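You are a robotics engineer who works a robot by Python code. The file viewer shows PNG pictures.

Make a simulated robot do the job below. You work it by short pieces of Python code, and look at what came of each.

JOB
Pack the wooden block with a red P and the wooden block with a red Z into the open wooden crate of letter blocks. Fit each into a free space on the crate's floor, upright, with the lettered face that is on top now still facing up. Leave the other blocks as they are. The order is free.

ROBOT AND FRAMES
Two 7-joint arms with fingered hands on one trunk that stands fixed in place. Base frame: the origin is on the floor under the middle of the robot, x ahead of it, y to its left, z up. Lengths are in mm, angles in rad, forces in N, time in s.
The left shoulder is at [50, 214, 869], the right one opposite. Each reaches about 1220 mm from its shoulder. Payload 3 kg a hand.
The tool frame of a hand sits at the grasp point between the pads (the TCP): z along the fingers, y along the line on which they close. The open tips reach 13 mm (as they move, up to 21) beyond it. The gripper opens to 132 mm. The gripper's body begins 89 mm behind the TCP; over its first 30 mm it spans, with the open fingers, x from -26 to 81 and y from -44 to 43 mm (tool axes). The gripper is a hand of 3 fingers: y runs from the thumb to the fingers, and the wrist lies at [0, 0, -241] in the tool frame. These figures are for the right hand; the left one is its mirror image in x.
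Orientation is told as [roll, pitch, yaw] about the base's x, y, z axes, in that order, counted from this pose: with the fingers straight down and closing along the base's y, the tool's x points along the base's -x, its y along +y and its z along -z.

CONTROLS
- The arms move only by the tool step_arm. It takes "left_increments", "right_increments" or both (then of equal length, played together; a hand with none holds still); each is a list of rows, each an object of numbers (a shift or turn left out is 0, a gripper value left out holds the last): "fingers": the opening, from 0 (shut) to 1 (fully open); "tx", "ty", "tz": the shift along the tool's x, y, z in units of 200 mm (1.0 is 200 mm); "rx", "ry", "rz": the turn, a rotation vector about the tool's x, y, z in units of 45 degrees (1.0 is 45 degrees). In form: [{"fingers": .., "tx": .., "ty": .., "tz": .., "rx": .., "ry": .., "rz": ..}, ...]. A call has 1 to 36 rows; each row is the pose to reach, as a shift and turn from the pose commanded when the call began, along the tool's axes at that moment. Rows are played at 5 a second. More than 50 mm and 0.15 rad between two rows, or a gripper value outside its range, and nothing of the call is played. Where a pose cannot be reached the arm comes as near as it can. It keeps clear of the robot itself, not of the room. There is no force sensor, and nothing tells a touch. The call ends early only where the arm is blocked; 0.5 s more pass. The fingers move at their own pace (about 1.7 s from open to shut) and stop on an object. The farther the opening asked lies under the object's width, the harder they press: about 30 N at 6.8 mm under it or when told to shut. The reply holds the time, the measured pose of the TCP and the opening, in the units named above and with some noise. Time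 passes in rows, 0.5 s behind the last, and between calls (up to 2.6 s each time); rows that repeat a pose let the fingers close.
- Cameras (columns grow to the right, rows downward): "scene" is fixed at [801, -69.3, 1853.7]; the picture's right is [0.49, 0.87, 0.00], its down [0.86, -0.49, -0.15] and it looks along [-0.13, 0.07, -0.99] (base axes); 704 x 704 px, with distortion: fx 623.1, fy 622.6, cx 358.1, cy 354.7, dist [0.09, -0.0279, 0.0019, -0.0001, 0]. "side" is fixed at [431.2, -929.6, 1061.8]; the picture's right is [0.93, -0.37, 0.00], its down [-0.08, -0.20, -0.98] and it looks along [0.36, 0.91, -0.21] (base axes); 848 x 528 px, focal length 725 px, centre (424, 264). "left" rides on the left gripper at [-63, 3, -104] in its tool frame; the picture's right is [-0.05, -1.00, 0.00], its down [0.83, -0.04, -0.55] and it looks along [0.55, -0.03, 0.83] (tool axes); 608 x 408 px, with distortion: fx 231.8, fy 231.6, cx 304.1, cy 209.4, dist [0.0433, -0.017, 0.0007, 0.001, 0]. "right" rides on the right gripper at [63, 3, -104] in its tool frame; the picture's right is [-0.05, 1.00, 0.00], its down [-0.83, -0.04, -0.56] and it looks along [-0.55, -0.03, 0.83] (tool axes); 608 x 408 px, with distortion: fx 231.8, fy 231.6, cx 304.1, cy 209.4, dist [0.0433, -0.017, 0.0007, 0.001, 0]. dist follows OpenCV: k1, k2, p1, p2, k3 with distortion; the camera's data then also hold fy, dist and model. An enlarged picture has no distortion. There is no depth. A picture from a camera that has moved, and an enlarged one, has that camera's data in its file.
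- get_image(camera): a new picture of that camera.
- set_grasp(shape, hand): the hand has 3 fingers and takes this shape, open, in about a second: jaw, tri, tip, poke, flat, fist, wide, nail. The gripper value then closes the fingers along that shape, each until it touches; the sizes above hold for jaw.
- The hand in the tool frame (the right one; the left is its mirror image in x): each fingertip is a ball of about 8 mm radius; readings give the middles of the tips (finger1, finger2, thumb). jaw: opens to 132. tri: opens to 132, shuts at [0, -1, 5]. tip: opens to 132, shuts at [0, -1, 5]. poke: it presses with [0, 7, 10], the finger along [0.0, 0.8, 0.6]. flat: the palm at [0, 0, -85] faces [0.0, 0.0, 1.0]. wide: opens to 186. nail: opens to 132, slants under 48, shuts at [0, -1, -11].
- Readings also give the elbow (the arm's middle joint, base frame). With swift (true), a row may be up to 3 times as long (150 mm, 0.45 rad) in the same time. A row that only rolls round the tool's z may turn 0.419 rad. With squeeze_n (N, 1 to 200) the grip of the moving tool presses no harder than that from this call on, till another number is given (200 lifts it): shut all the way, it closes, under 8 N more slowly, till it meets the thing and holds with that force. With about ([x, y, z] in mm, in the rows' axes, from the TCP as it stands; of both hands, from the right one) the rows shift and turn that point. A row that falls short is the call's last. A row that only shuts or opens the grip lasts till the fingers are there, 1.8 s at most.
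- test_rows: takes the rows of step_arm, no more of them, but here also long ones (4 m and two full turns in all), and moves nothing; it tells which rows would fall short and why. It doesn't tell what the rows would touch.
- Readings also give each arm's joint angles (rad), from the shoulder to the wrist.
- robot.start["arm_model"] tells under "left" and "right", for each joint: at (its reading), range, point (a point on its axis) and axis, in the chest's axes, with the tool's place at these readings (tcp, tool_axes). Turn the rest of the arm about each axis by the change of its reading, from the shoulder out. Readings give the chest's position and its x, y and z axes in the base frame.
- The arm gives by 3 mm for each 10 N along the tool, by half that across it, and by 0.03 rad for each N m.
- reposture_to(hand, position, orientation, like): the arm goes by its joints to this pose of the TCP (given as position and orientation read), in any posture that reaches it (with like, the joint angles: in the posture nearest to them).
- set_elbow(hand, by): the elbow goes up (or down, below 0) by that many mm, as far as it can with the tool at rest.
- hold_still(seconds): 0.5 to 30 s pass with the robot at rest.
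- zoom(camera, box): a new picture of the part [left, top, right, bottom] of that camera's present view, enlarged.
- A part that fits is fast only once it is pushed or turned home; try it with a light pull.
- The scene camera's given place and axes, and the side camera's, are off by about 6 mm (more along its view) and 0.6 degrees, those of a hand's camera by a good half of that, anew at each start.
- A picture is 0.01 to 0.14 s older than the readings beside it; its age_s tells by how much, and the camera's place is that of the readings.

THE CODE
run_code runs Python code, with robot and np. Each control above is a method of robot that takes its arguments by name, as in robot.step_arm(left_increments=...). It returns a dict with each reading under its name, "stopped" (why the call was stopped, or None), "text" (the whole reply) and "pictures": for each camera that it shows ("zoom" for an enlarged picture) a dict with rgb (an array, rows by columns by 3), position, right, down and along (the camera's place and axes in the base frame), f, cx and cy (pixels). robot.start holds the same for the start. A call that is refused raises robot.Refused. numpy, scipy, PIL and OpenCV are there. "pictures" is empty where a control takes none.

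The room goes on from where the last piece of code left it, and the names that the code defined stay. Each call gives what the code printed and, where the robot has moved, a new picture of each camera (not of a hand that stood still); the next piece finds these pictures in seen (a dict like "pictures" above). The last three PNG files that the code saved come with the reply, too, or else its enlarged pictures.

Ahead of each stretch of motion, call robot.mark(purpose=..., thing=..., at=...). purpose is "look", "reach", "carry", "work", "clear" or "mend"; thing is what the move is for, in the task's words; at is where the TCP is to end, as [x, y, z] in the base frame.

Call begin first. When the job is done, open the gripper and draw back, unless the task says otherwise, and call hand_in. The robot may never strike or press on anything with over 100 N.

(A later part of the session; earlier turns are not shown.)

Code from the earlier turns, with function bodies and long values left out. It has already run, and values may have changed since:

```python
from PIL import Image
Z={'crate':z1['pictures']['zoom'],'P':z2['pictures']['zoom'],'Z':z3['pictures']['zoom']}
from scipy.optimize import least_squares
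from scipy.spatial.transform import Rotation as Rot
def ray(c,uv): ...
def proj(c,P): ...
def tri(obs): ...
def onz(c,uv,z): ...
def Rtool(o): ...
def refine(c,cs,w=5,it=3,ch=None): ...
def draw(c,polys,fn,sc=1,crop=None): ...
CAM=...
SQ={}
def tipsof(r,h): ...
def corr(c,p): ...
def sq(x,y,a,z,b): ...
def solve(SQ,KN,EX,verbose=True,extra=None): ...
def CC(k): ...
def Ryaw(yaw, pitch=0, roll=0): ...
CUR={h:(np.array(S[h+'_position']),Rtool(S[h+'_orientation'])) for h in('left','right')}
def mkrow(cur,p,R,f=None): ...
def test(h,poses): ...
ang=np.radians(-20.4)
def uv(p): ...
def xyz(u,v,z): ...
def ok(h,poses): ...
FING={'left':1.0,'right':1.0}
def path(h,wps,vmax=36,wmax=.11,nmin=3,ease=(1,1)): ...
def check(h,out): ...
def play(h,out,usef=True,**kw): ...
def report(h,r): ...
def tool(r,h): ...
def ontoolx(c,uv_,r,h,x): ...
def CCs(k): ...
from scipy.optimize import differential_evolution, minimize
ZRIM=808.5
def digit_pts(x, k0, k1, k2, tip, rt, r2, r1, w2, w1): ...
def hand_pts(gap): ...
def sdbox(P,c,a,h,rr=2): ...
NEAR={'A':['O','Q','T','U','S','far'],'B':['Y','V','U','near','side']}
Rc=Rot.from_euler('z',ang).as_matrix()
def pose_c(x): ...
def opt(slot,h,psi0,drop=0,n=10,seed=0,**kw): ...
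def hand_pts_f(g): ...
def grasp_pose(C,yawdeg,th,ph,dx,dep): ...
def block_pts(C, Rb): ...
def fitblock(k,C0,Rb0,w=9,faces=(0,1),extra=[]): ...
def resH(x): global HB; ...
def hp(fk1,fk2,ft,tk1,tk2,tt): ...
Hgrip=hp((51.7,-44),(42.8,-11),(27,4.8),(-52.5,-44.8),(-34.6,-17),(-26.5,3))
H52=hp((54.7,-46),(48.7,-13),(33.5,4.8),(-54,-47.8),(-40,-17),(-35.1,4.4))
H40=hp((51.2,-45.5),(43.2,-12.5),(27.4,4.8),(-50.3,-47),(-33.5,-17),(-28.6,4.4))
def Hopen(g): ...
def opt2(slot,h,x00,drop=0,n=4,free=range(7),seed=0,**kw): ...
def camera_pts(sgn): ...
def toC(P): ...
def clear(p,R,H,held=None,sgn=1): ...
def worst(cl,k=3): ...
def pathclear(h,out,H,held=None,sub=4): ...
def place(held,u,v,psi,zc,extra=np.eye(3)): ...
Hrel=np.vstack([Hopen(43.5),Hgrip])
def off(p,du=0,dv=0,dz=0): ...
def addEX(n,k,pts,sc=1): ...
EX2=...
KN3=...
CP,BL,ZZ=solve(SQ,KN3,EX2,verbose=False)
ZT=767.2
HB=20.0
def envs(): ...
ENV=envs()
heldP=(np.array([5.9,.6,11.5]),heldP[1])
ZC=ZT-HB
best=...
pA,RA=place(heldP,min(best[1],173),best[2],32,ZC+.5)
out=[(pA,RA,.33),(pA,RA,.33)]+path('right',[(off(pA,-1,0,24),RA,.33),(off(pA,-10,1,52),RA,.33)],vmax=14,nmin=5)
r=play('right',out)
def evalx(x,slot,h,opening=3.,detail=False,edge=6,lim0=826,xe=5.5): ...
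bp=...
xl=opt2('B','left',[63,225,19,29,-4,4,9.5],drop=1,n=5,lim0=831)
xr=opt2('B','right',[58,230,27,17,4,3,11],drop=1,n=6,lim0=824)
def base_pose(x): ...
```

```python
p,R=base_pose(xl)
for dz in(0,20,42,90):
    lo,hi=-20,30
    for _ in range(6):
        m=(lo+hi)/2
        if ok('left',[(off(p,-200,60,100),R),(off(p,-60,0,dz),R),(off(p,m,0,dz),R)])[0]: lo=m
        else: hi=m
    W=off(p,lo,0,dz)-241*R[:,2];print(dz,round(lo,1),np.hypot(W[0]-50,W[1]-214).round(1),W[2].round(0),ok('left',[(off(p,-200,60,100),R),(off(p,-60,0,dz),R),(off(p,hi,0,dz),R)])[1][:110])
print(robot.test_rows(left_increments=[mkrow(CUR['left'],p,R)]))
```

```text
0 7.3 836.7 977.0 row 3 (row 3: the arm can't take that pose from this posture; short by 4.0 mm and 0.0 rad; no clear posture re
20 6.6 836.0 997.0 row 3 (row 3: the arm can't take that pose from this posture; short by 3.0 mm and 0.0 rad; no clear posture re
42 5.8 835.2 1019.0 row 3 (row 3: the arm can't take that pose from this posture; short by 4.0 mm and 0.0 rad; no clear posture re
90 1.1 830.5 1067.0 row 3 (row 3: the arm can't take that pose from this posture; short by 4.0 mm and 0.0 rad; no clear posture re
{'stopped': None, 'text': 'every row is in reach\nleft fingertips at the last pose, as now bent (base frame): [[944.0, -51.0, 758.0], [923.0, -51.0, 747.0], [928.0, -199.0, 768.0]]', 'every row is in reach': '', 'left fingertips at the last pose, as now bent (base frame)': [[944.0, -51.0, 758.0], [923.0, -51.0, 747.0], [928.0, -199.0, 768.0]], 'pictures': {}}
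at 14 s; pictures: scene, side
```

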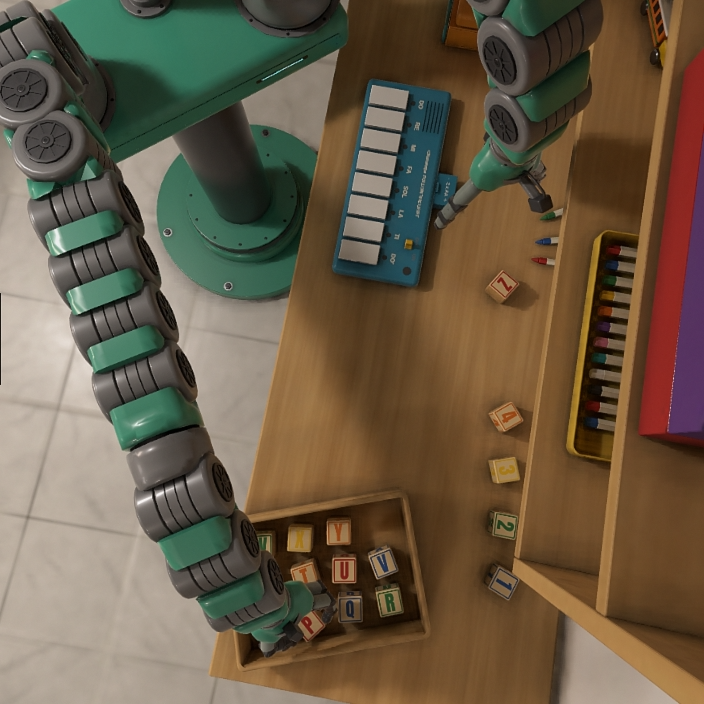

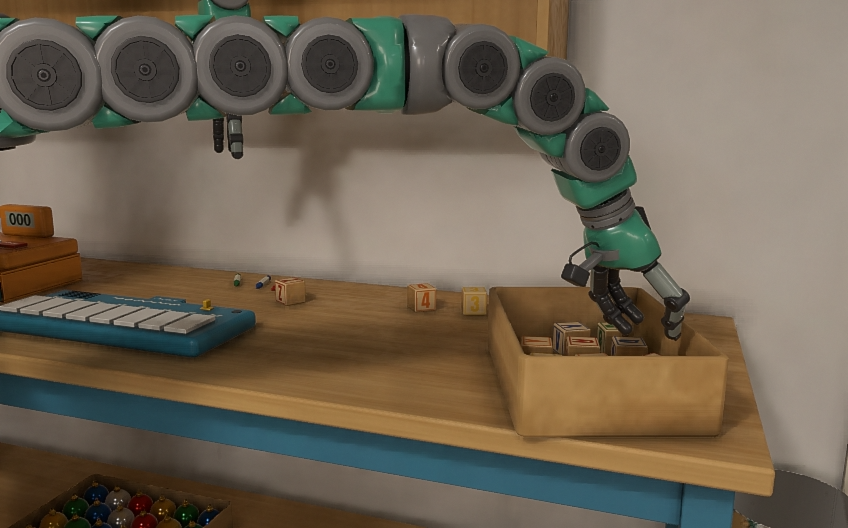

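```python
for op in(-1,2.5):
    x1=opt2('B','left',xl,drop=1.5,n=5,lim0=831,opening=op,edge=5.5,xe=5)
    x2=opt2('B','right',xr,drop=1.5,n=5,lim0=824,opening=op,edge=5.5,xe=5)
for ps in(5,35): opt2('B','left',[60,226,ps,26,-5,3,9.5],drop=1.5,n=3,lim0=831,opening=2.5,edge=5.5,xe=5,seed=3)
```

```text
B left clear 1.4 [ 62.1 222.7  18.8  27.5  -5.6   4.4   8.3   1.5] {'Y': 1.4, 'bY': 4.7, 'V': 3.4, 'bV': 1.5, 'U': 2.0, 'near': 1.9, 'side': 2.0} pen 0.0 contact z [-16.5  -5.5  -5.5] x [-6.3 15.   4.4]
B right clear 2.8 [ 58.9 222.9  25.5  15.8  -2.7   3.5   7.5   1.5] {'Y': 2.8, 'bY': 3.7, 'V': 10.1, 'bV': 2.8, 'U': 3.4, 'near': 3.4, 'side': 3.3} pen 0.0 contact z [-12.   -5.5  -6.2] x [-8.1 15.   3.5]
B left clear 1.1 [ 62.  222.2  18.7  27.5  -5.6   4.4   8.3   1.5] {'Y': 1.1, 'bY': 4.3, 'V': 4.1, 'bV': 1.8, 'U': 1.1, 'near': 1.6, 'side': 1.5} pen 0.0 contact z [-16.5  -5.5  -5.5] x [-6.3 15.   4.4]
B right clear 2.5 [ 57.7 226.3  25.8  15.7   0.7   3.4   9.1   1.5] {'Y': 2.5, 'bY': 6.9, 'V': 11.2, 'bV': 2.6, 'U': 4.2, 'near': 2.9, 'side': 3.2} pen 0.0 contact z [-12.   -5.5  -9.4] x [-8.1 15.   3.4]
B left clear 1.1 [ 62.  222.2  18.7  27.5  -5.6   4.4   8.3   1.5] {'Y': 1.1, 'bY': 4.2, 'V': 4.0, 'bV': 1.8, 'U': 1.1, 'near': 1.6, 'side': 1.5} pen 0.0 contact z [-16.5  -5.5  -5.5] x [-6.3 15.   4.4]
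B left clear 1.0 [ 62.1 222.8  18.8  27.8  -5.    4.4   8.6   1.5] {'Y': 1.0, 'bY': 4.8, 'V': 4.0, 'bV': 1.5, 'U': 1.1, 'near': 1.6, 'side': 1.5} pen 0.0 contact z [-16.7  -5.5  -6.2] x [-6.2 15.   4.4]
at 14 s; pictures: none, as the robot has not moved
```

```python
xB=x2.copy();print(xB)
CZb=np.r_[BL['Z'][:2],ZZ[0]-.2-HB];yZ=np.degrees(BL['Z'][2])+180;RbZ=Rot.from_euler('z',yZ,degrees=True).as_matrix()
gZ,RZ=grasp_pose(CZb,yZ,16,0,3,9.2);print(CZb,yZ,gZ)
preZ=gZ-42*RZ[:,2]
p0=CUR['right'][0]
wps=[(off(p0,-35,22,36),RA,.33),(np.array([850.,-95,862]),Ryaw(13,24,-2),.37),(np.array([715.,165,842]),Ryaw(16.5,18),.42),(preZ+[-4,-14,18],RZ,.43),(preZ,RZ,.43)]
outR=path('right',wps,vmax=40)
outL=path('left',[(np.array([375.,320,1045]),CUR['left'][1])],vmax=30)
outL=outL+[outL[-1]]*(len(outR)-len(outL))
rowsR=[mkrow(CUR['right'],*o) for o in outR];rowsL=[mkrow(CUR['left'],o[0],o[1]) for o in outL]
print(len(outR),robot.test_rows(left_increments=rowsL,right_increments=rowsR)['text'])
def shelfn(p): return (p[0]-980)*.63+(p[1]-28.3)*.777
ENV['P']=(np.r_[173,105.5,ZT-HB],np.radians(32),(HB,HB,HB),2)
for (p,R,f),l in zip(outR,outL):
    W=p-241*R[:,2];print(p,'wrist n,z',round(shelfn(W)),round(W[2]),worst(clear(p,R,H52),2),'| left',l[0])
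```

```text
[ 57.7 226.3  25.8  15.7   0.7   3.4   9.1   1.5]
[664.6 302.5 739. ] 17.838854164896503 [666.2 303.  754.4]
20 every row is in reach
left fingertips at the last pose, as now bent (base frame): [[388.0, 394.0, 1040.0], [364.0, 394.0, 1040.0], [376.0, 245.0, 1041.0]]
right fingertips at the last pose, as now bent (base frame): [[637.0, 324.0, 786.0], [659.0, 331.0, 793.0], [666.0, 270.0, 791.0]]
[ 975.3 -260.8  822. ] wrist n,z -304 1035 far:23.4 T:36.6 | left [561.6 269.1 994.8]
[ 963.8 -245.8  841.4] wrist n,z -300 1055 far:47.2 U:54.6 | left [ 541.7  274.6 1000.2]
[ 943.4 -219.3  851.8] wrist n,z -292 1065 U:64.3 Y:69.3 | left [ 510.7  283.  1008.5]
[ 919.6 -189.4  856.5] wrist n,z -283 1071 near:53.5 Y:69.4 | left [ 479.6  291.5 1016.9]
[ 894.3 -157.2  859.7] wrist n,z -273 1076 near:37.0 Y:73.9 | left [ 448.6  299.9 1025.2]
[ 869.5 -123.9  861.5] wrist n,z -261 1080 near:35.3 side:64.7 | left [ 417.6  308.4 1033.5]
[847.2 -90.6 862. ] wrist n,z -248 1082 near:41.8 side:56.1 | left [ 394.5  314.7 1039.8]
[827.2 -56.8 861.4] wrist n,z -233 1083 near:47.7 side:67.0 | left [ 380.3  318.5 1043.6]
[808.2 -22.1 859.9] wrist n,z -216 1083 near:64.8 side:75.2 | left [ 375.  320. 1045.]
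[790.1  13.3 857.6] wrist n,z -199 1082 near:87.2 side:88.1 | left [ 375.  320. 1045.]
[772.5  49.  854.7] wrist n,z -180 1080 side:112.1 near:112.1 | left [ 375.  320. 1045.]
[755.1  84.8 851.2] wrist n,z -162 1078 near:142.1 side:142.2 | left [ 375.  320. 1045.]
[737.7 120.4 847.4] wrist n,z -144 1075 near:175.7 side:175.8 | left [ 375.  320. 1045.]
[719.9 155.5 843.2] wrist n,z -127 1072 near:211.0 side:211.1 | left [ 375.  320. 1045.]
[699.6 191.  838.6] wrist n,z -110 1068 near:246.1 side:246.2 | left [ 375.  320. 1045.]
[675.8 227.5 832.4] wrist n,z -95 1063 near:284.7 side:284.9 | left [ 375.  320. 1045.]
[656.9 261.9 823.1] wrist n,z -78 1055 near:319.5 side:319.7 | left [ 375.  320. 1045.]
[651.2 284.2 813.4] wrist n,z -64 1045 near:337.9 side:338.1 | left [ 375.  320. 1045.]
[653.5 295.6 800.9] wrist n,z -54 1033 near:343.5 side:343.7 | left [ 375.  320. 1045.]
[655.2 299.4 794.8] wrist n,z -50 1026 near:344.7 side:344.9 | left [ 375.  320. 1045.]
at 14 s; pictures: scene, side
```

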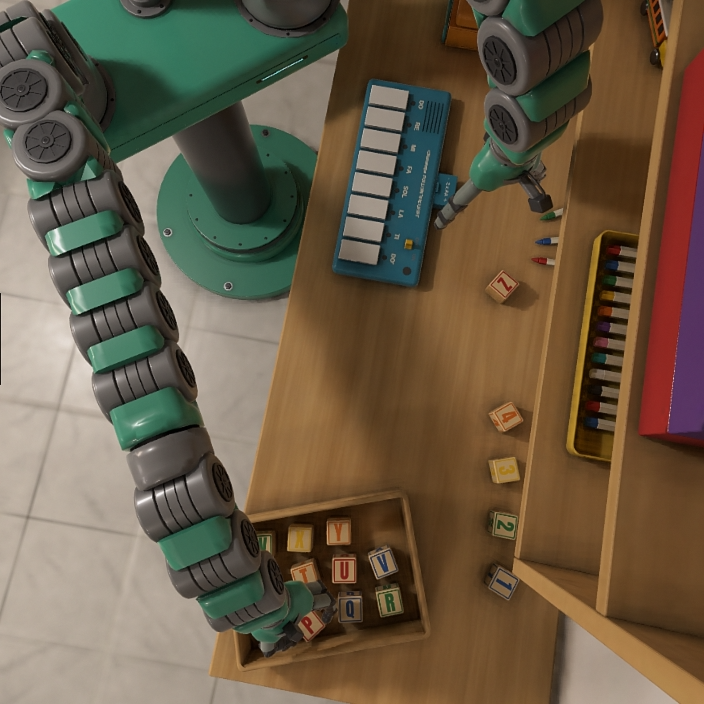

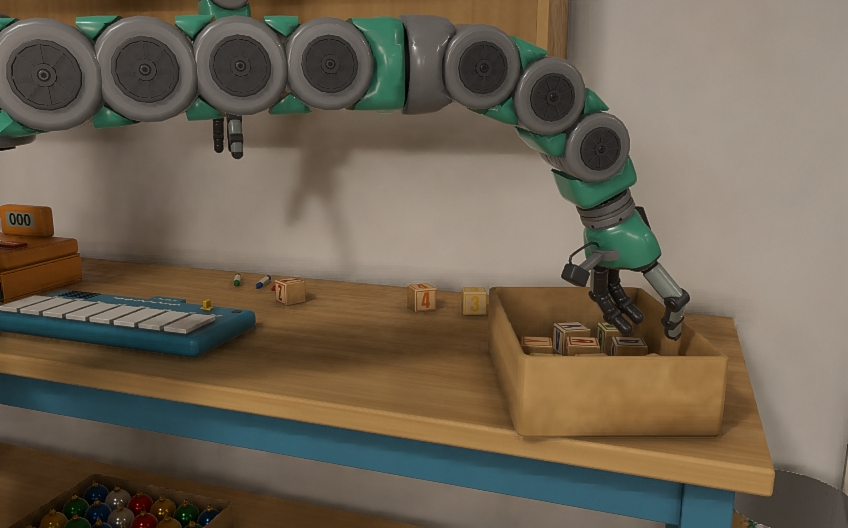

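```python
robot.mark(purpose='reach',thing='wooden block with a red Z',at=gZ.tolist())
r=robot.step_arm(left_increments=rowsL,right_increments=rowsR);r8=r
CUR['right']=outR[-1][:2];CUR['left']=outL[-1][:2];FING['right']=outR[-1][2]
report('right',r);report('left',r)
Z['rZ8']=robot.zoom(camera='right',box=[240,80,370,200])['pictures']['zoom'];CAM['rZ8']='right'
Z['sH8']=robot.zoom(camera='side',box=[200,190,380,320])['pictures']['zoom'];CAM['sH8']='side'
Z['cH8']=robot.zoom(camera='scene',box=[440,220,560,340])['pictures']['zoom'];CAM['cH8']='scene'
```

```text
stopped None t 18.6 pos [655.2 299.5 793.6] err [-0.   0.1 -1.2] roterr deg [-0.06, -0.0, -0.04]
gap 55.8 tips [[12.1, 35.8, 5.0], [-12.0, 36.3, 5.0], [-0.9, -36.7, 3.8]] q [-0.426, 0.372, -0.243, 0.188, 0.066, 0.33, -1.019] elbow [420.6, 121.8, 1182.0]
stopped None t 18.6 pos [ 376.5  320.4 1045.9] err [1.5 0.4 0.9] roterr deg [0.0, 0.0, 0.0]
gap 131.9 tips [[-12.2, 73.9, 4.6], [11.9, 74.0, 4.7], [-0.1, -75.3, 3.6]] q [0.288, -0.042, 0.04, 0.513, -0.087, 0.403, 1.323] elbow [165.5, 269.6, 1459.1]
at 19 s; pictures: scene, right, left, side, 165_zoom.png, 166_zoom.png, 167_zoom.png
```

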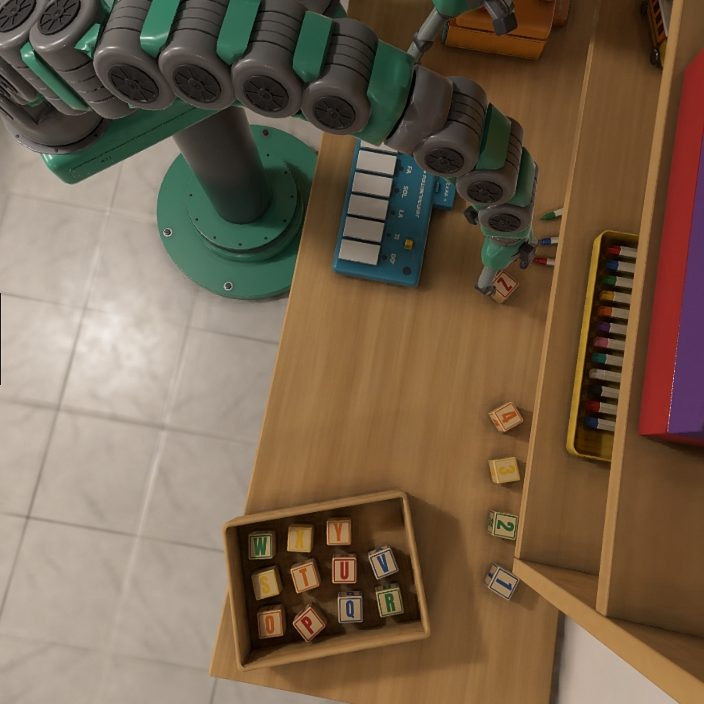

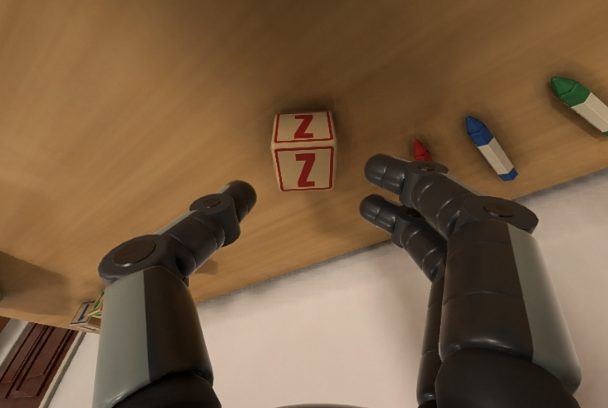

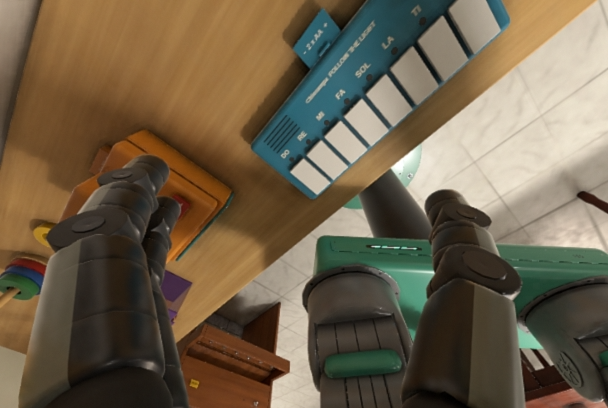

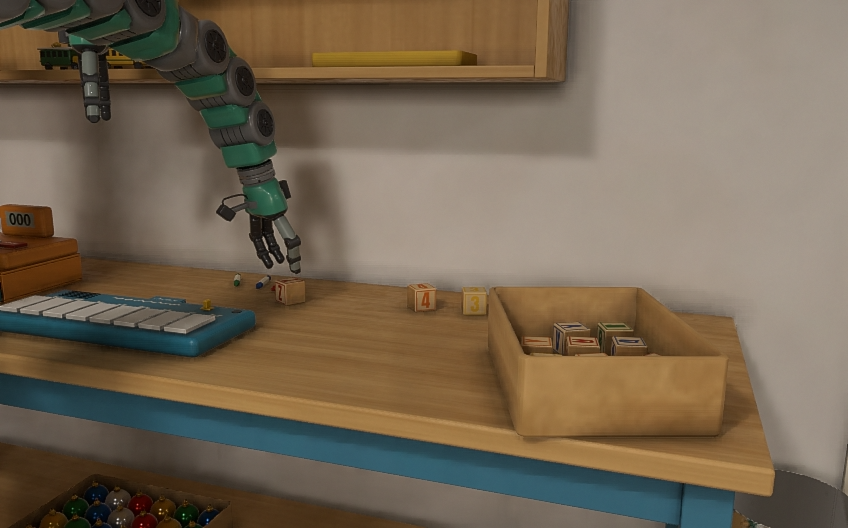

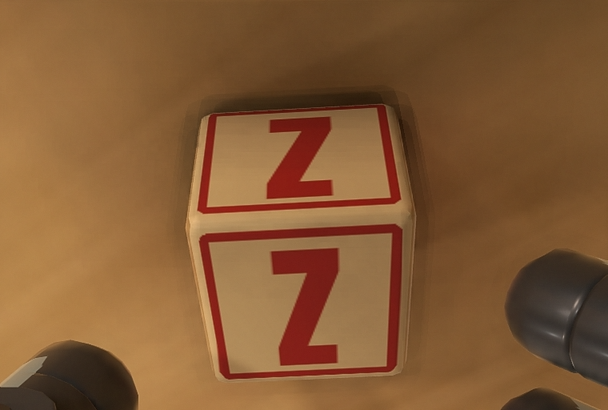

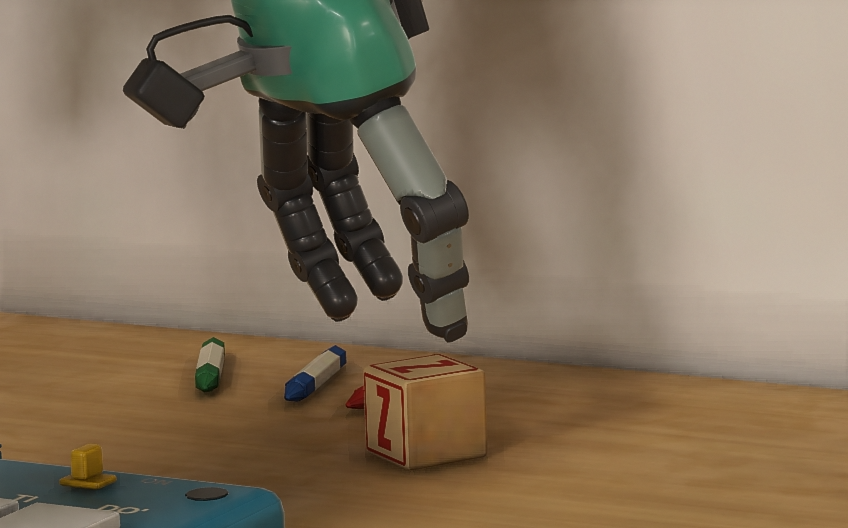

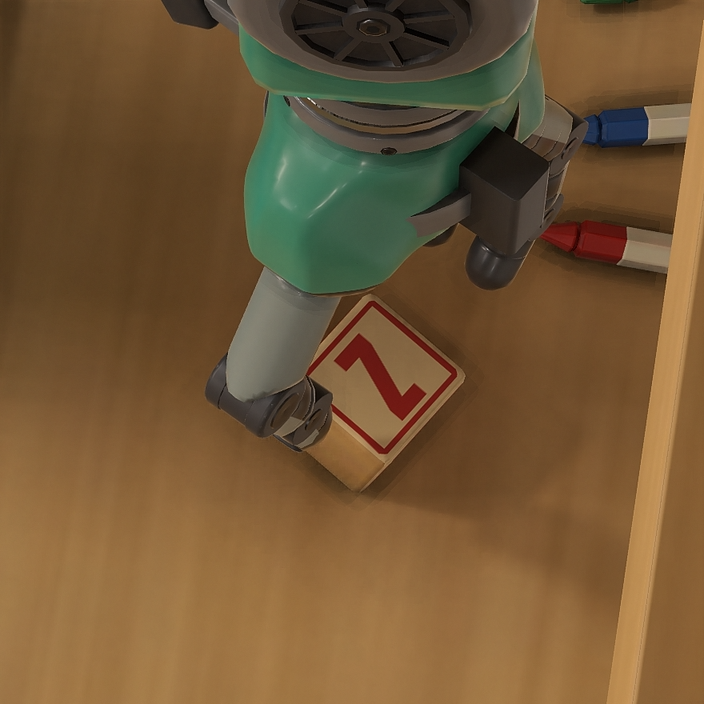

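```python
pp=proj(CC('rZ8'),sq(*BL['Z'],ZZ[0],ZZ[2]));print(pp)
q=refine(Z['rZ8'],[(203,238),(397,230),(391,369),(226,376)],6);print(q)
SQ['Z','rZ8']=q
CP,BL,ZZ=solve(SQ,KN3,EX2,verbose=False)
print(proj(CC('rZ8'),sq(*BL['Z'],ZZ[0],ZZ[2]))-q)
Z['crate8']=robot.zoom(camera='scene',box=[210,470,450,690])['pictures']['zoom'];CAM['crate8']='scene'
d=np.abs(Z['crate8']['rgb'].astype(int)-Z['crate']['rgb'].astype(int)).clip(0,85)*3
Image.fromarray(np.hstack([Z['crate8']['rgb'],d.astype(np.uint8)])).save('dbg_a.png')
```

```text
[[213.3 235.8]
 [407.4 226.6]
 [398.5 366.4]
 [234.7 373.4]]
[[203.2 238.3]
 [400.6 228. ]
 [390.7 369.1]
 [226.5 376.7]]
scene [-3.  -5.2 15.8] [0.23, -0.05, 0.14]
side [ 0.6  0.8 -5.4] [-0.2, 0.09, -0.49]
right [-2.3 -0.2  2. ] [-0.1, -0.03, -0.1]
left [ 0.6 -0.2 -1.3] [0.04, 0.06, 0.02]
z [759.4 767.7  33.3] [0.4 0.5 0.1]
O [ 958.6 -325.8] 157.7 [0.5 0.5]
P [743.3 -90. ] -167.9 [0.4 0.5]
Q [1003.7 -203.7] 152.5 [0.5 0.5]
R [1026.  -142.8] 161.7 [0.5 0.6]
S [ 902.5 -305.2] 163.9 [0.5 0.6]
T [ 924.9 -243.8] 168.6 [0.4 0.5]
U [ 947.2 -183. ] 150.9 [0.4 0.5]
V [ 969.8 -121.8] 171.2 [0.4 0.5]
W [ 845.9 -284.4] 152.6 [0.5 0.6]
X [ 868.6 -223.2] 147.2 [0.5 0.6]
Y [ 890.8 -162.2] 152.2 [0.4 0.5]
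Z [665.1 301.3] -162.2 [0.4 0.6]
[[ 2.7 -1.1]
 [-0.8 -0.1]
 [ 1.3 -1.7]
 [ 1.9 -2.3]]
at 19 s; pictures: dbg_a.png
```

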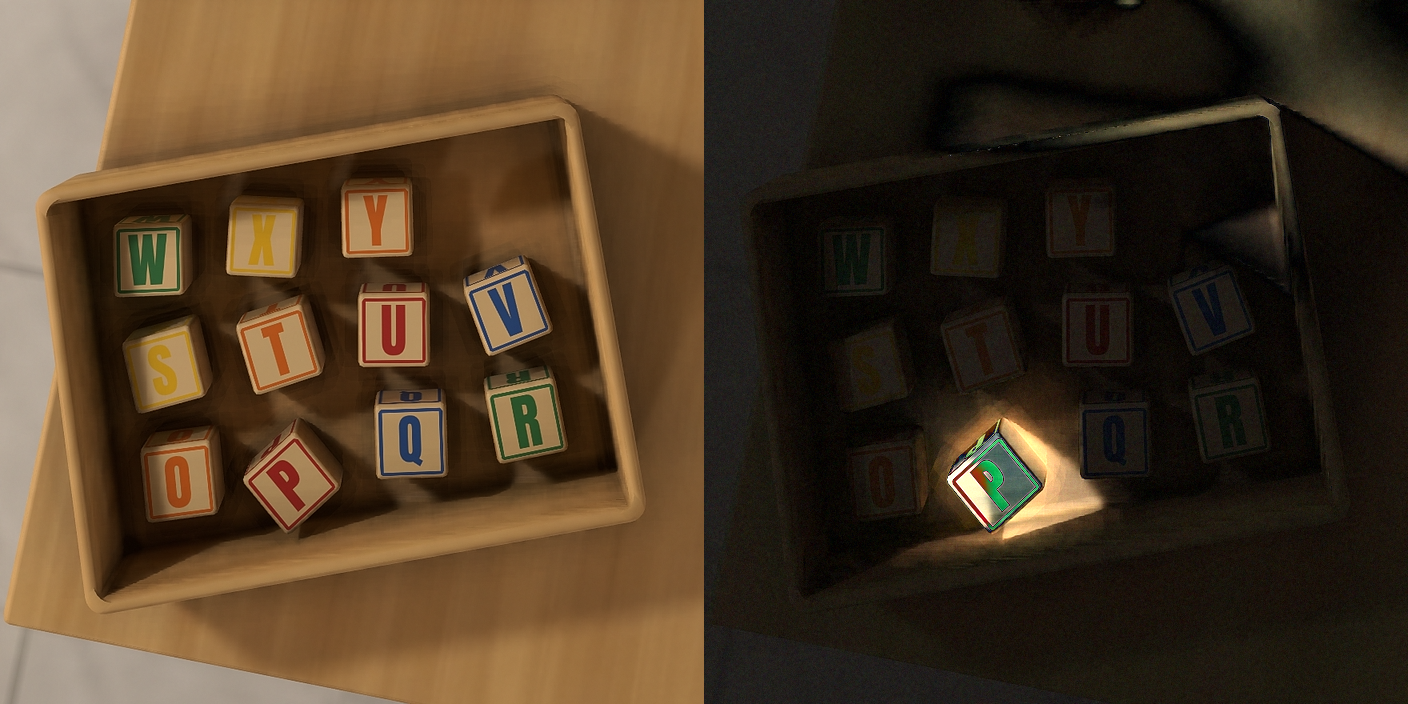

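```python
CZb=np.r_[BL['Z'][:2],ZZ[0]-.2-HB];yZ=np.degrees(BL['Z'][2])+180;RbZ=Rot.from_euler('z',yZ,degrees=True).as_matrix()
gZ,RZ=grasp_pose(CZb,yZ,16,0,2.5,9.2);print(gZ)
CUR['right']=(CUR['right'][0]+np.array([0,0,-.6]),CUR['right'][1])
out=path('right',[(gZ,RZ,.36)],vmax=13,nmin=4)
out=out+[(gZ,RZ,0.0)]
print(len(out),check('right',out))
r=play('right',out,squeeze_n=12);r9=r
Z['rZ9']=robot.zoom(camera='right',box=[210,120,410,260])['pictures']['zoom'];CAM['rZ9']='right'
Z['sH9']=robot.zoom(camera='side',box=[210,215,370,325])['pictures']['zoom'];CAM['sH9']='side'
Z['cH9']=robot.zoom(camera='scene',box=[440,220,560,340])['pictures']['zoom'];CAM['cH9']='scene'
```

```text
[666.2 301.6 754.6]
6 None
stopped None t 21.0 pos [666.2 301.5 755. ] err [-0.  -0.1  0.4] roterr deg [0.08, -0.08, 0.02]
gap 36.1 tips [[11.7, 24.8, 5.2], [-12.2, 24.7, 5.5], [0.3, -27.2, 3.4]] q [-0.412, 0.4, -0.246, 0.176, 0.024, 0.319, -1.0] elbow [434.9, 119.1, 1150.0]
at 21 s; pictures: scene, right, side, 172_zoom.png, 173_zoom.png, 174_zoom.png
```

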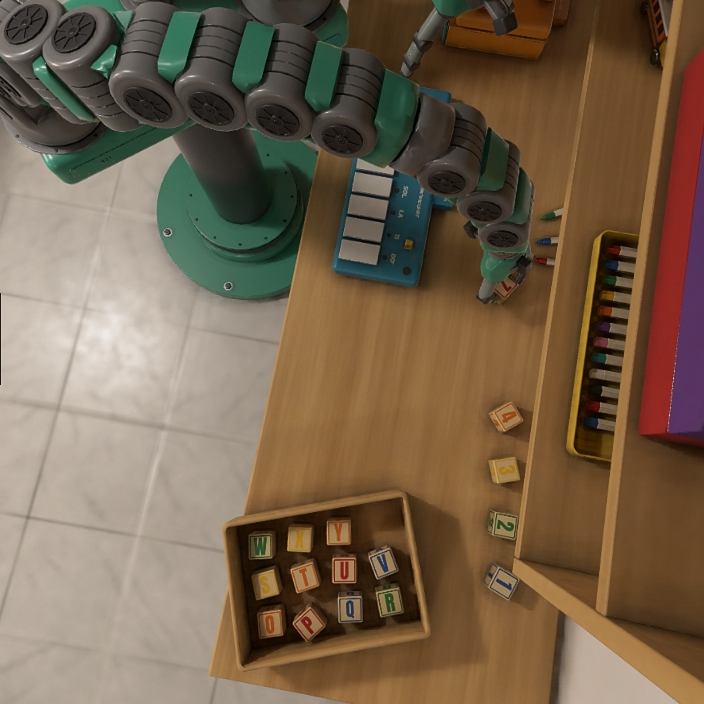

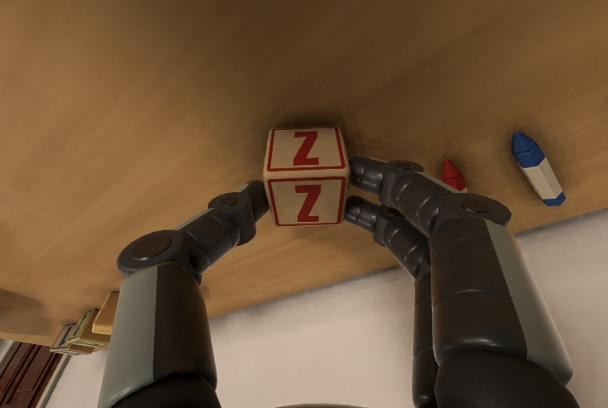

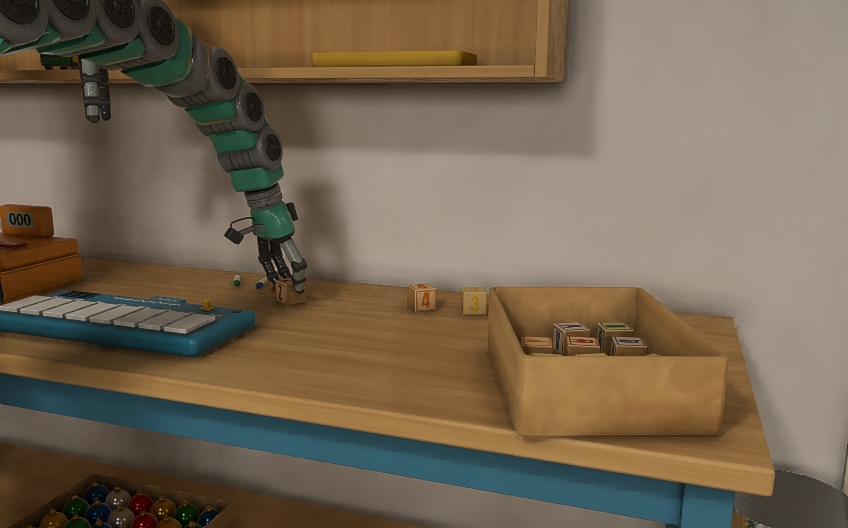

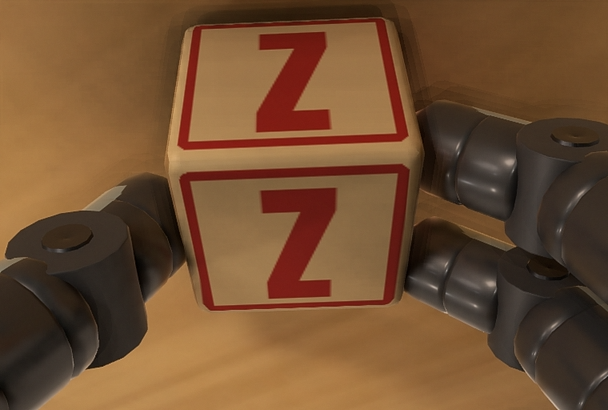

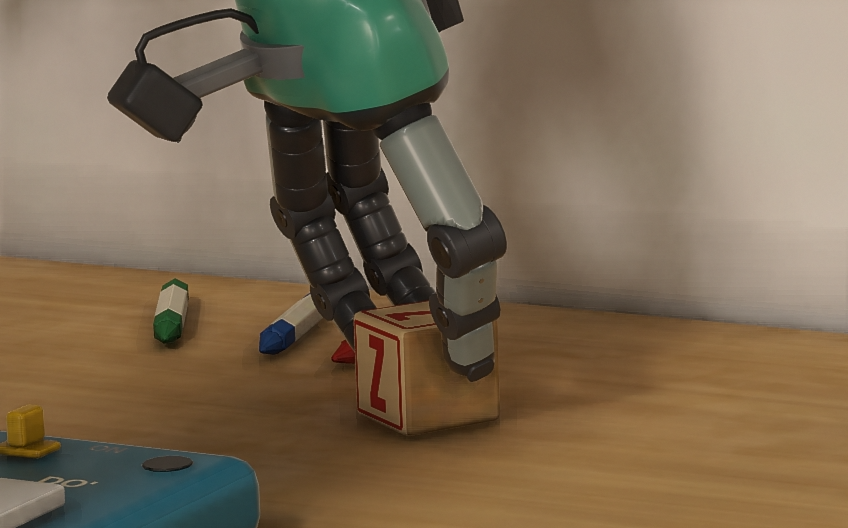

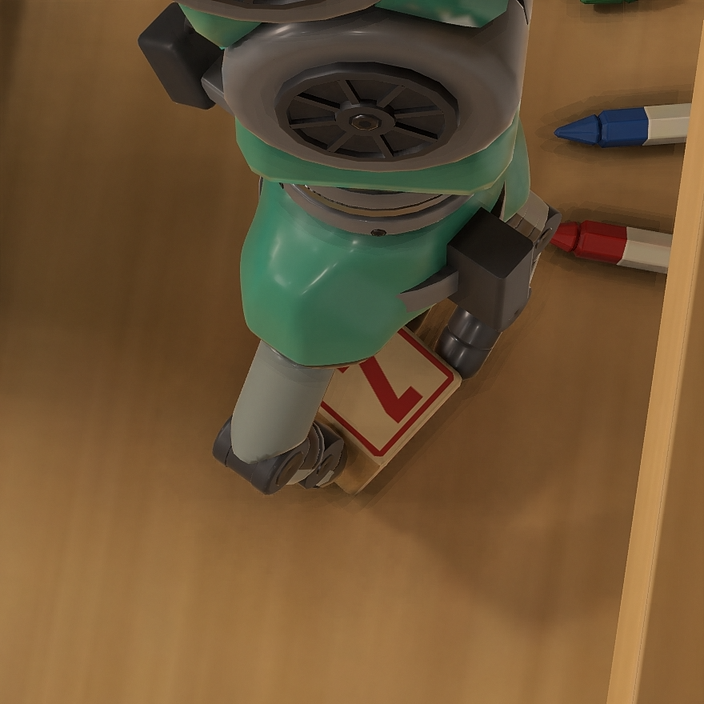

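```python
def fitobs(k,top,fr,C0,Rb0,w=6):
    c=CC(k);obs=[refine(Z[k],top,w),refine(Z[k],fr,w)]
    for i,m in enumerate((top,fr)):
        if np.abs(obs[i]-m).max()>4: print('manual',i,np.abs(obs[i]-m).max());obs[i]=np.array(m,float)
    def res(x):
        B=block_pts(C0+x[:3],Rot.from_rotvec(x[3:]).as_matrix()@Rb0)
        return np.concatenate([(proj(c,B[i])-obs[i]).ravel() for i in(0,1)])
    o=least_squares(res,np.zeros(6));print('resid',np.abs(o.fun).max().round(1),'shift',o.x[:3],'rot',np.degrees(o.x[3:]))
    return C0+o.x[:3],Rot.from_rotvec(o.x[3:]).as_matrix()@Rb0
HB=20.1
fitobs('rZ8',[(203,238),(400,228),(391,369),(226,376)],[(212,115),(381,106),(396,200),(203,210)],CZb,RbZ)
C9,Rb9=fitobs('rZ9',[(186,177),(404,169),(387,301),(210,306)],[(196,28),(381,20),(403,137),(183,146)],CZb,RbZ)
HB=20.0
p9,R9=tool(r9,'right')
heldZ=(R9.T@((C9+CZb)/2+(C9-CZb)*.2-p9),RZ.T@RbZ);print(heldZ[0],RZ.T@(CZb-gZ))
ENV=envs();ZT=767.4;ENV=envs();ZC=ZT-HB
ENV['P']=(np.r_[173,105.5,ZT-HB],np.radians(32),(HB,HB,HB),2)
Hg2=Hgrip.copy();Hg2[:208,1]-=np.interp(Hg2[:208,2],[-90,-45,5],[0,1,2])
Hrel=np.vstack([Hopen(43),Hg2])
def score(x,drop=1.):
    v=np.array(list(clear(*place(heldZ,*x,ZC+drop),Hrel,heldZ).values()));return np.log(np.exp(-v/.4).sum())*.4
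o=minimize(score,[57.7,226.3,25.8],method='Nelder-Mead',options=dict(initial_simplex=np.array([[57.7,226.3,25.8]]*4)+np.vstack([np.zeros(3),np.diag([2,2,4])])))
xb=o.x;pB,RB=place(heldZ,*xb,ZC+1);print(xb,pB,worst(clear(pB,RB,Hrel,heldZ),8))
wps=[(gZ+[-6,-8,38],RZ),(np.array([690.,195,835]),Ryaw(15,16.5)),(off(pB,-110,55,103),RB),(off(pB,-28,10,103),RB),(off(pB,-4,1,78),RB),(off(pB,0,0,48),RB)]
out=path('right',wps,vmax=36)
print(len(out),check('right',out));pathclear('right',out,Hg2,heldZ)
print([(round(shelfn(p-241*R[:,2])),round((p-241*R[:,2])[2])) for p,R,f in out])
```

```text
resid 4.3 shift [-0.2 -0.5  1.2] rot [-0.5 -0.5 -0.1]
manual 0 5.601757911861569
manual 1 5.092785925157454
resid 1.7 shift [-0.6 -2.7 -0.4] rot [-0.4 -0.2 -0.8]
[ 6.4 -1.6 14.9] [ 5.4 -0.  14.5]
[ 58.6 224.3  25.5] [ 925.5 -118.8  764.5] bV:2.2 Y:2.2 near:2.7 side:2.8 U:3.8 bY:5.2 V:10.2 bU:17.6
19 None
[663.8 300.7 766.1] [-331.7  528.7] near:339.0 side:339.2 bnear:373.6
[660.4 295.4 788.5] [-333.   522.5] near:338.6 side:338.8 bnear:371.3
[663.4 276.5 808.2] [-323.6  505.9] near:324.4 side:324.7 bnear:353.9
[673.5 241.8 822.7] [-302.   476.8] near:295.0 side:295.1 bnear:319.5
[686.4 204.4 832.8] [-276.9  446.2] near:263.1 side:263.2 bnear:281.8
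[699.6 173.2 839.9] [-253.7  421.7] near:236.4 side:236.5 bnear:249.3
[715.7 143.  846.4] [-228.   398.9] near:210.2 side:210.3 bnear:216.1
[734.3 113.  852.3] [-200.2  377.3] bnear:181.9 bside:182.1 near:182.5
[754.7  83.4 857.4] [-170.7  356.6] bnear:147.4 bside:147.5 near:152.2
[776.5  54.1 861.7] [-140.1  336.8] bnear:113.1 bside:113.1 near:122.1
[798.9  25.2 864.9] [-109.   317.5] bnear:80.1 bside:80.1 side:94.8
[821.5  -3.4 866.9] [-77.9 298.6] bside:51.1 bnear:51.2 near:71.8
[843.6 -31.5 867.5] [-47.3 279.9] bnear:28.5 bside:32.8 near:54.1
[867.2 -60.7 867.5] [-15.  260.8] bnear:22.9 bside:23.8 near:47.3
[891.2 -88.  867.5] [ 17.  243.6] bnear:22.9 bside:25.1 near:42.8
[ 913.7 -109.5  859.3] [ 45.5 231.2] bnear:20.5 bside:32.6 near:40.7
[ 923.4 -117.4  835.6] [ 57.4 227.3] bnear:24.7 near:32.7 bV:33.1
[ 925.3 -118.7  819.2] [ 59.6 226.7] bV:16.8 bY:17.8 side:23.3
[ 925.5 -118.8  812.5] [ 59.8 226.7] bV:10.4 bY:11.9 side:17.9
[(-43, 998), (-49, 1020), (-62, 1040), (-83, 1054), (-104, 1064), (-119, 1071), (-131, 1078), (-141, 1084), (-150, 1089), (-157, 1093), (-164, 1096), (-171, 1099), (-179, 1099), (-186, 1099), (-193, 1099), (-195, 1091), (-195, 1067), (-195, 1051), (-195, 1044)]
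at 21 s; pictures: scene, side
```

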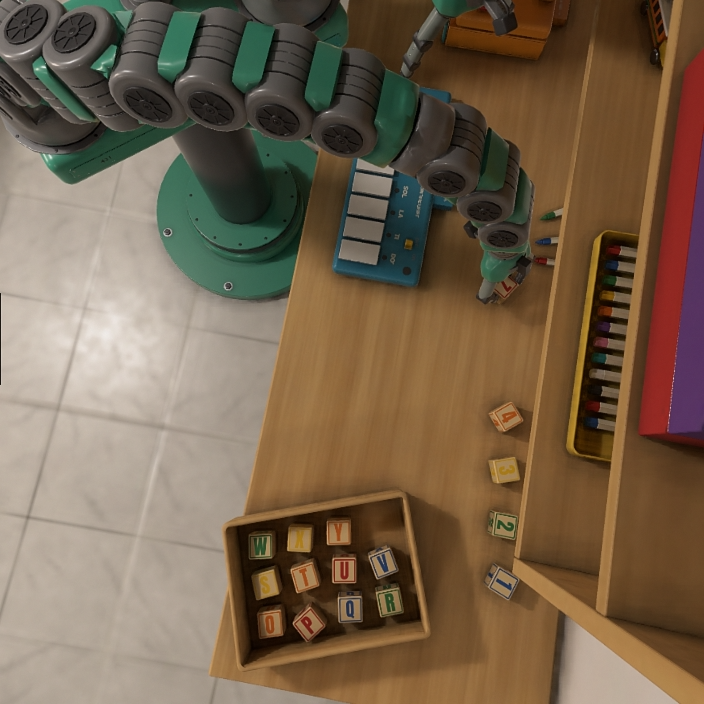

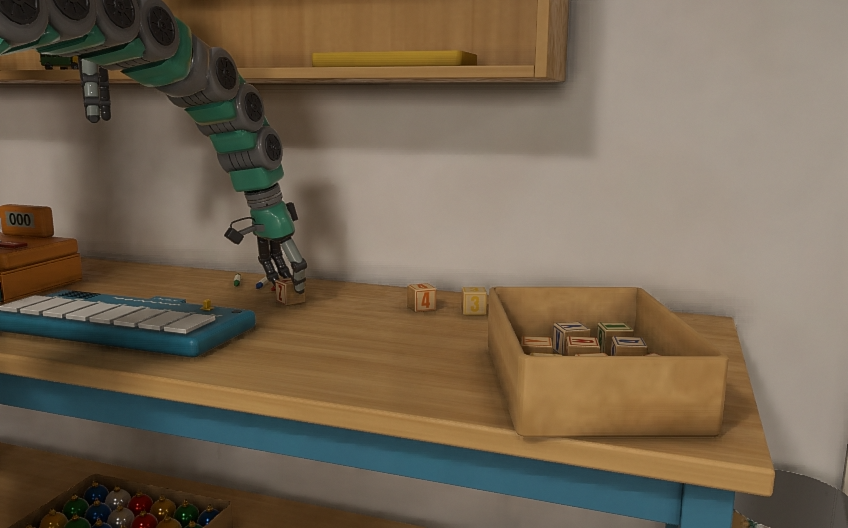

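```python
robot.mark(purpose='carry',thing='wooden block with a red Z',at=pB.tolist())
r=play('right',out,usef=False);r10=r
Z['rZ10']=robot.zoom(camera='right',box=[210,120,410,260])['pictures']['zoom'];CAM['rZ10']='right'
Z['r10']=robot.zoom(camera='right',box=[100,0,500,270])['pictures']['zoom'];CAM['r10']='right'
Z['cH10']=robot.zoom(camera='scene',box=[305,475,435,605])['pictures']['zoom'];CAM['cH10']='scene'
Z['sH10']=robot.zoom(camera='side',box=[460,240,640,370])['pictures']['zoom'];CAM['sH10']='side'
```

```text
stopped None t 25.9 pos [ 924.3 -118.5  810.9] err [-1.2  0.3 -1.6] roterr deg [-0.16, -0.11, 0.01]
gap 36.0 tips [[11.7, 24.8, 5.2], [-12.2, 24.7, 5.5], [0.3, -27.2, 3.4]] q [-0.087, 0.487, -0.016, 0.002, -0.007, 0.463, -1.539] elbow [593.1, -153.6, 1114.2]
at 26 s; pictures: scene, right, side, 180_zoom.png, 181_zoom.png, 182_zoom.png
```

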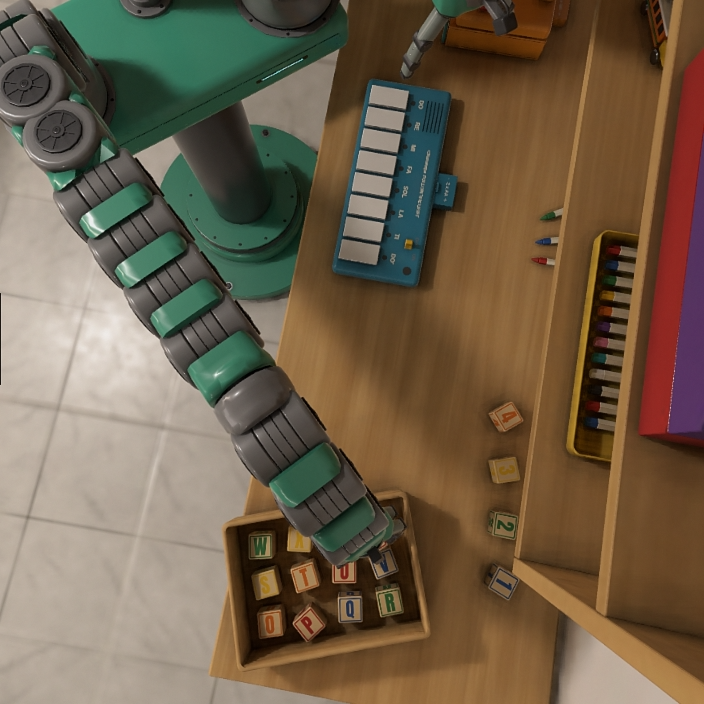

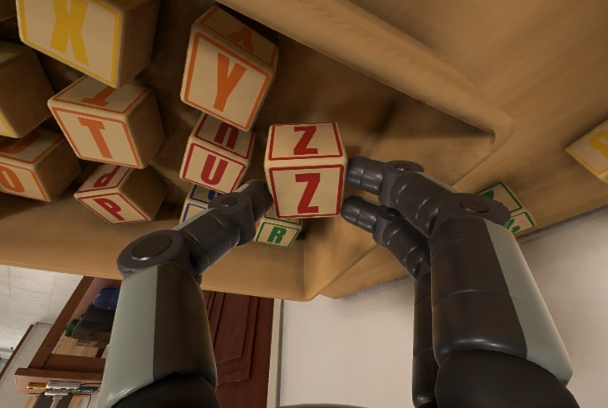

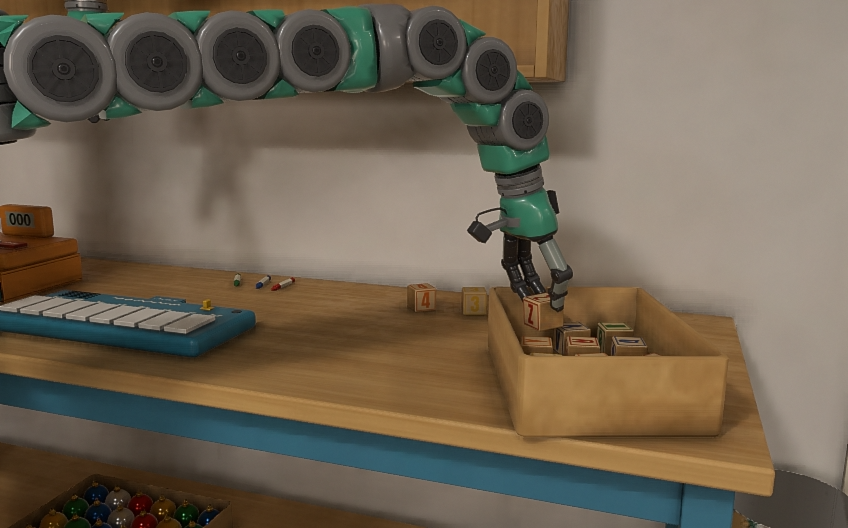

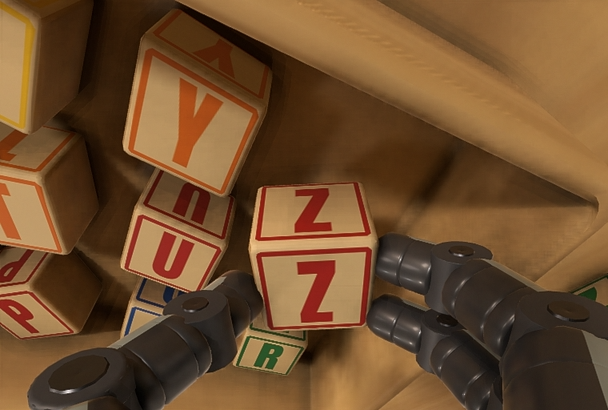

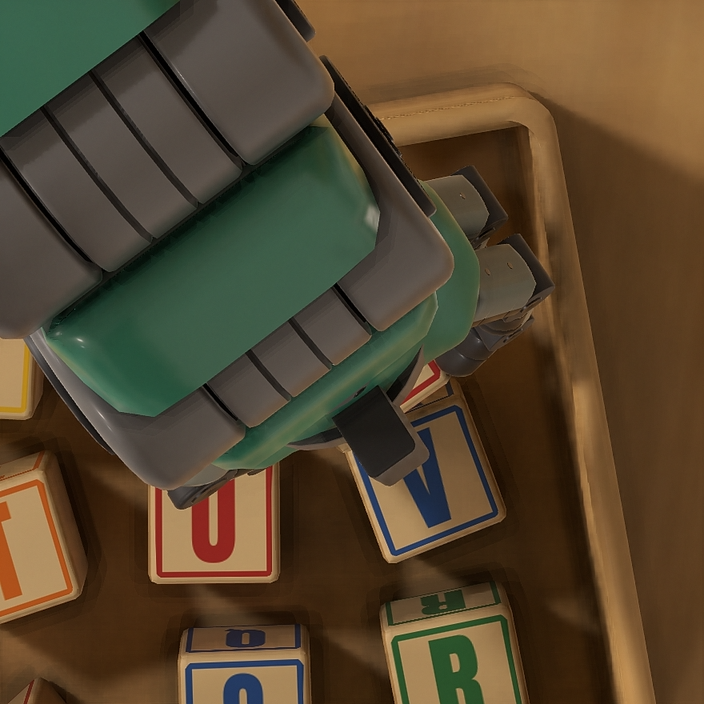

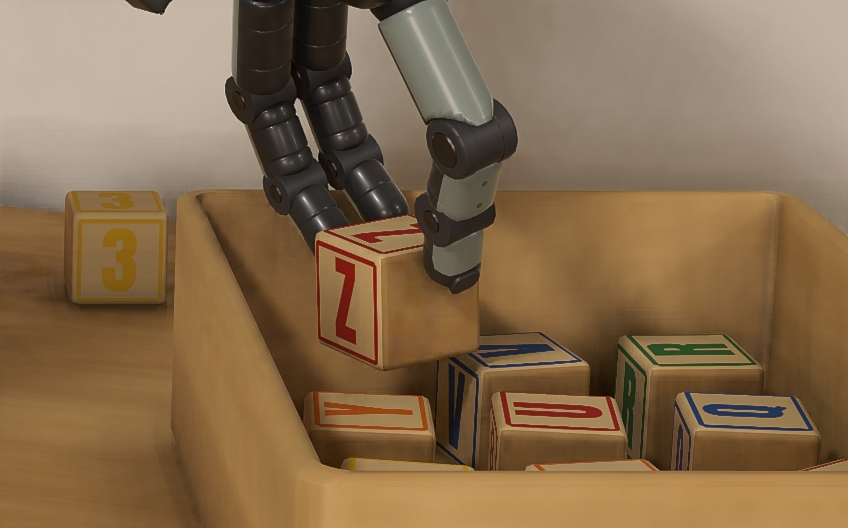

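```python
Image.fromarray(Z['rZ10']['rgb']).resize((1216,820),Image.BICUBIC).save('dbg_a.png')
Z['r10Y']=robot.zoom(camera='right',box=[140,20,320,200])['pictures']['zoom'];CAM['r10Y']='right'
draw(Z['r10Y'],[proj(CC('r10Y'),sq(*BL[n],ZZ[1],ZZ[2])) for n in 'YU'],'dbg_b.png',2)
Z['sZ10']=robot.zoom(camera='side',box=[495,275,605,360])['pictures']['zoom'];CAM['sZ10']='side'
p10,R10=tool(r10,'right');Ch=p10+R10@heldZ[0];Rh=R10@heldZ[1]
draw(Z['sZ10'],[proj(CC('sZ10'),P) for P in block_pts(Ch,Rh)]+[proj(CC('sZ10'),sq(*BL[n],ZZ[1],ZZ[2])) for n in 'YUV'],'dbg_c.png',1.5)
```

```text
at 26 s; pictures: dbg_a.png, dbg_b.png, dbg_c.png
```

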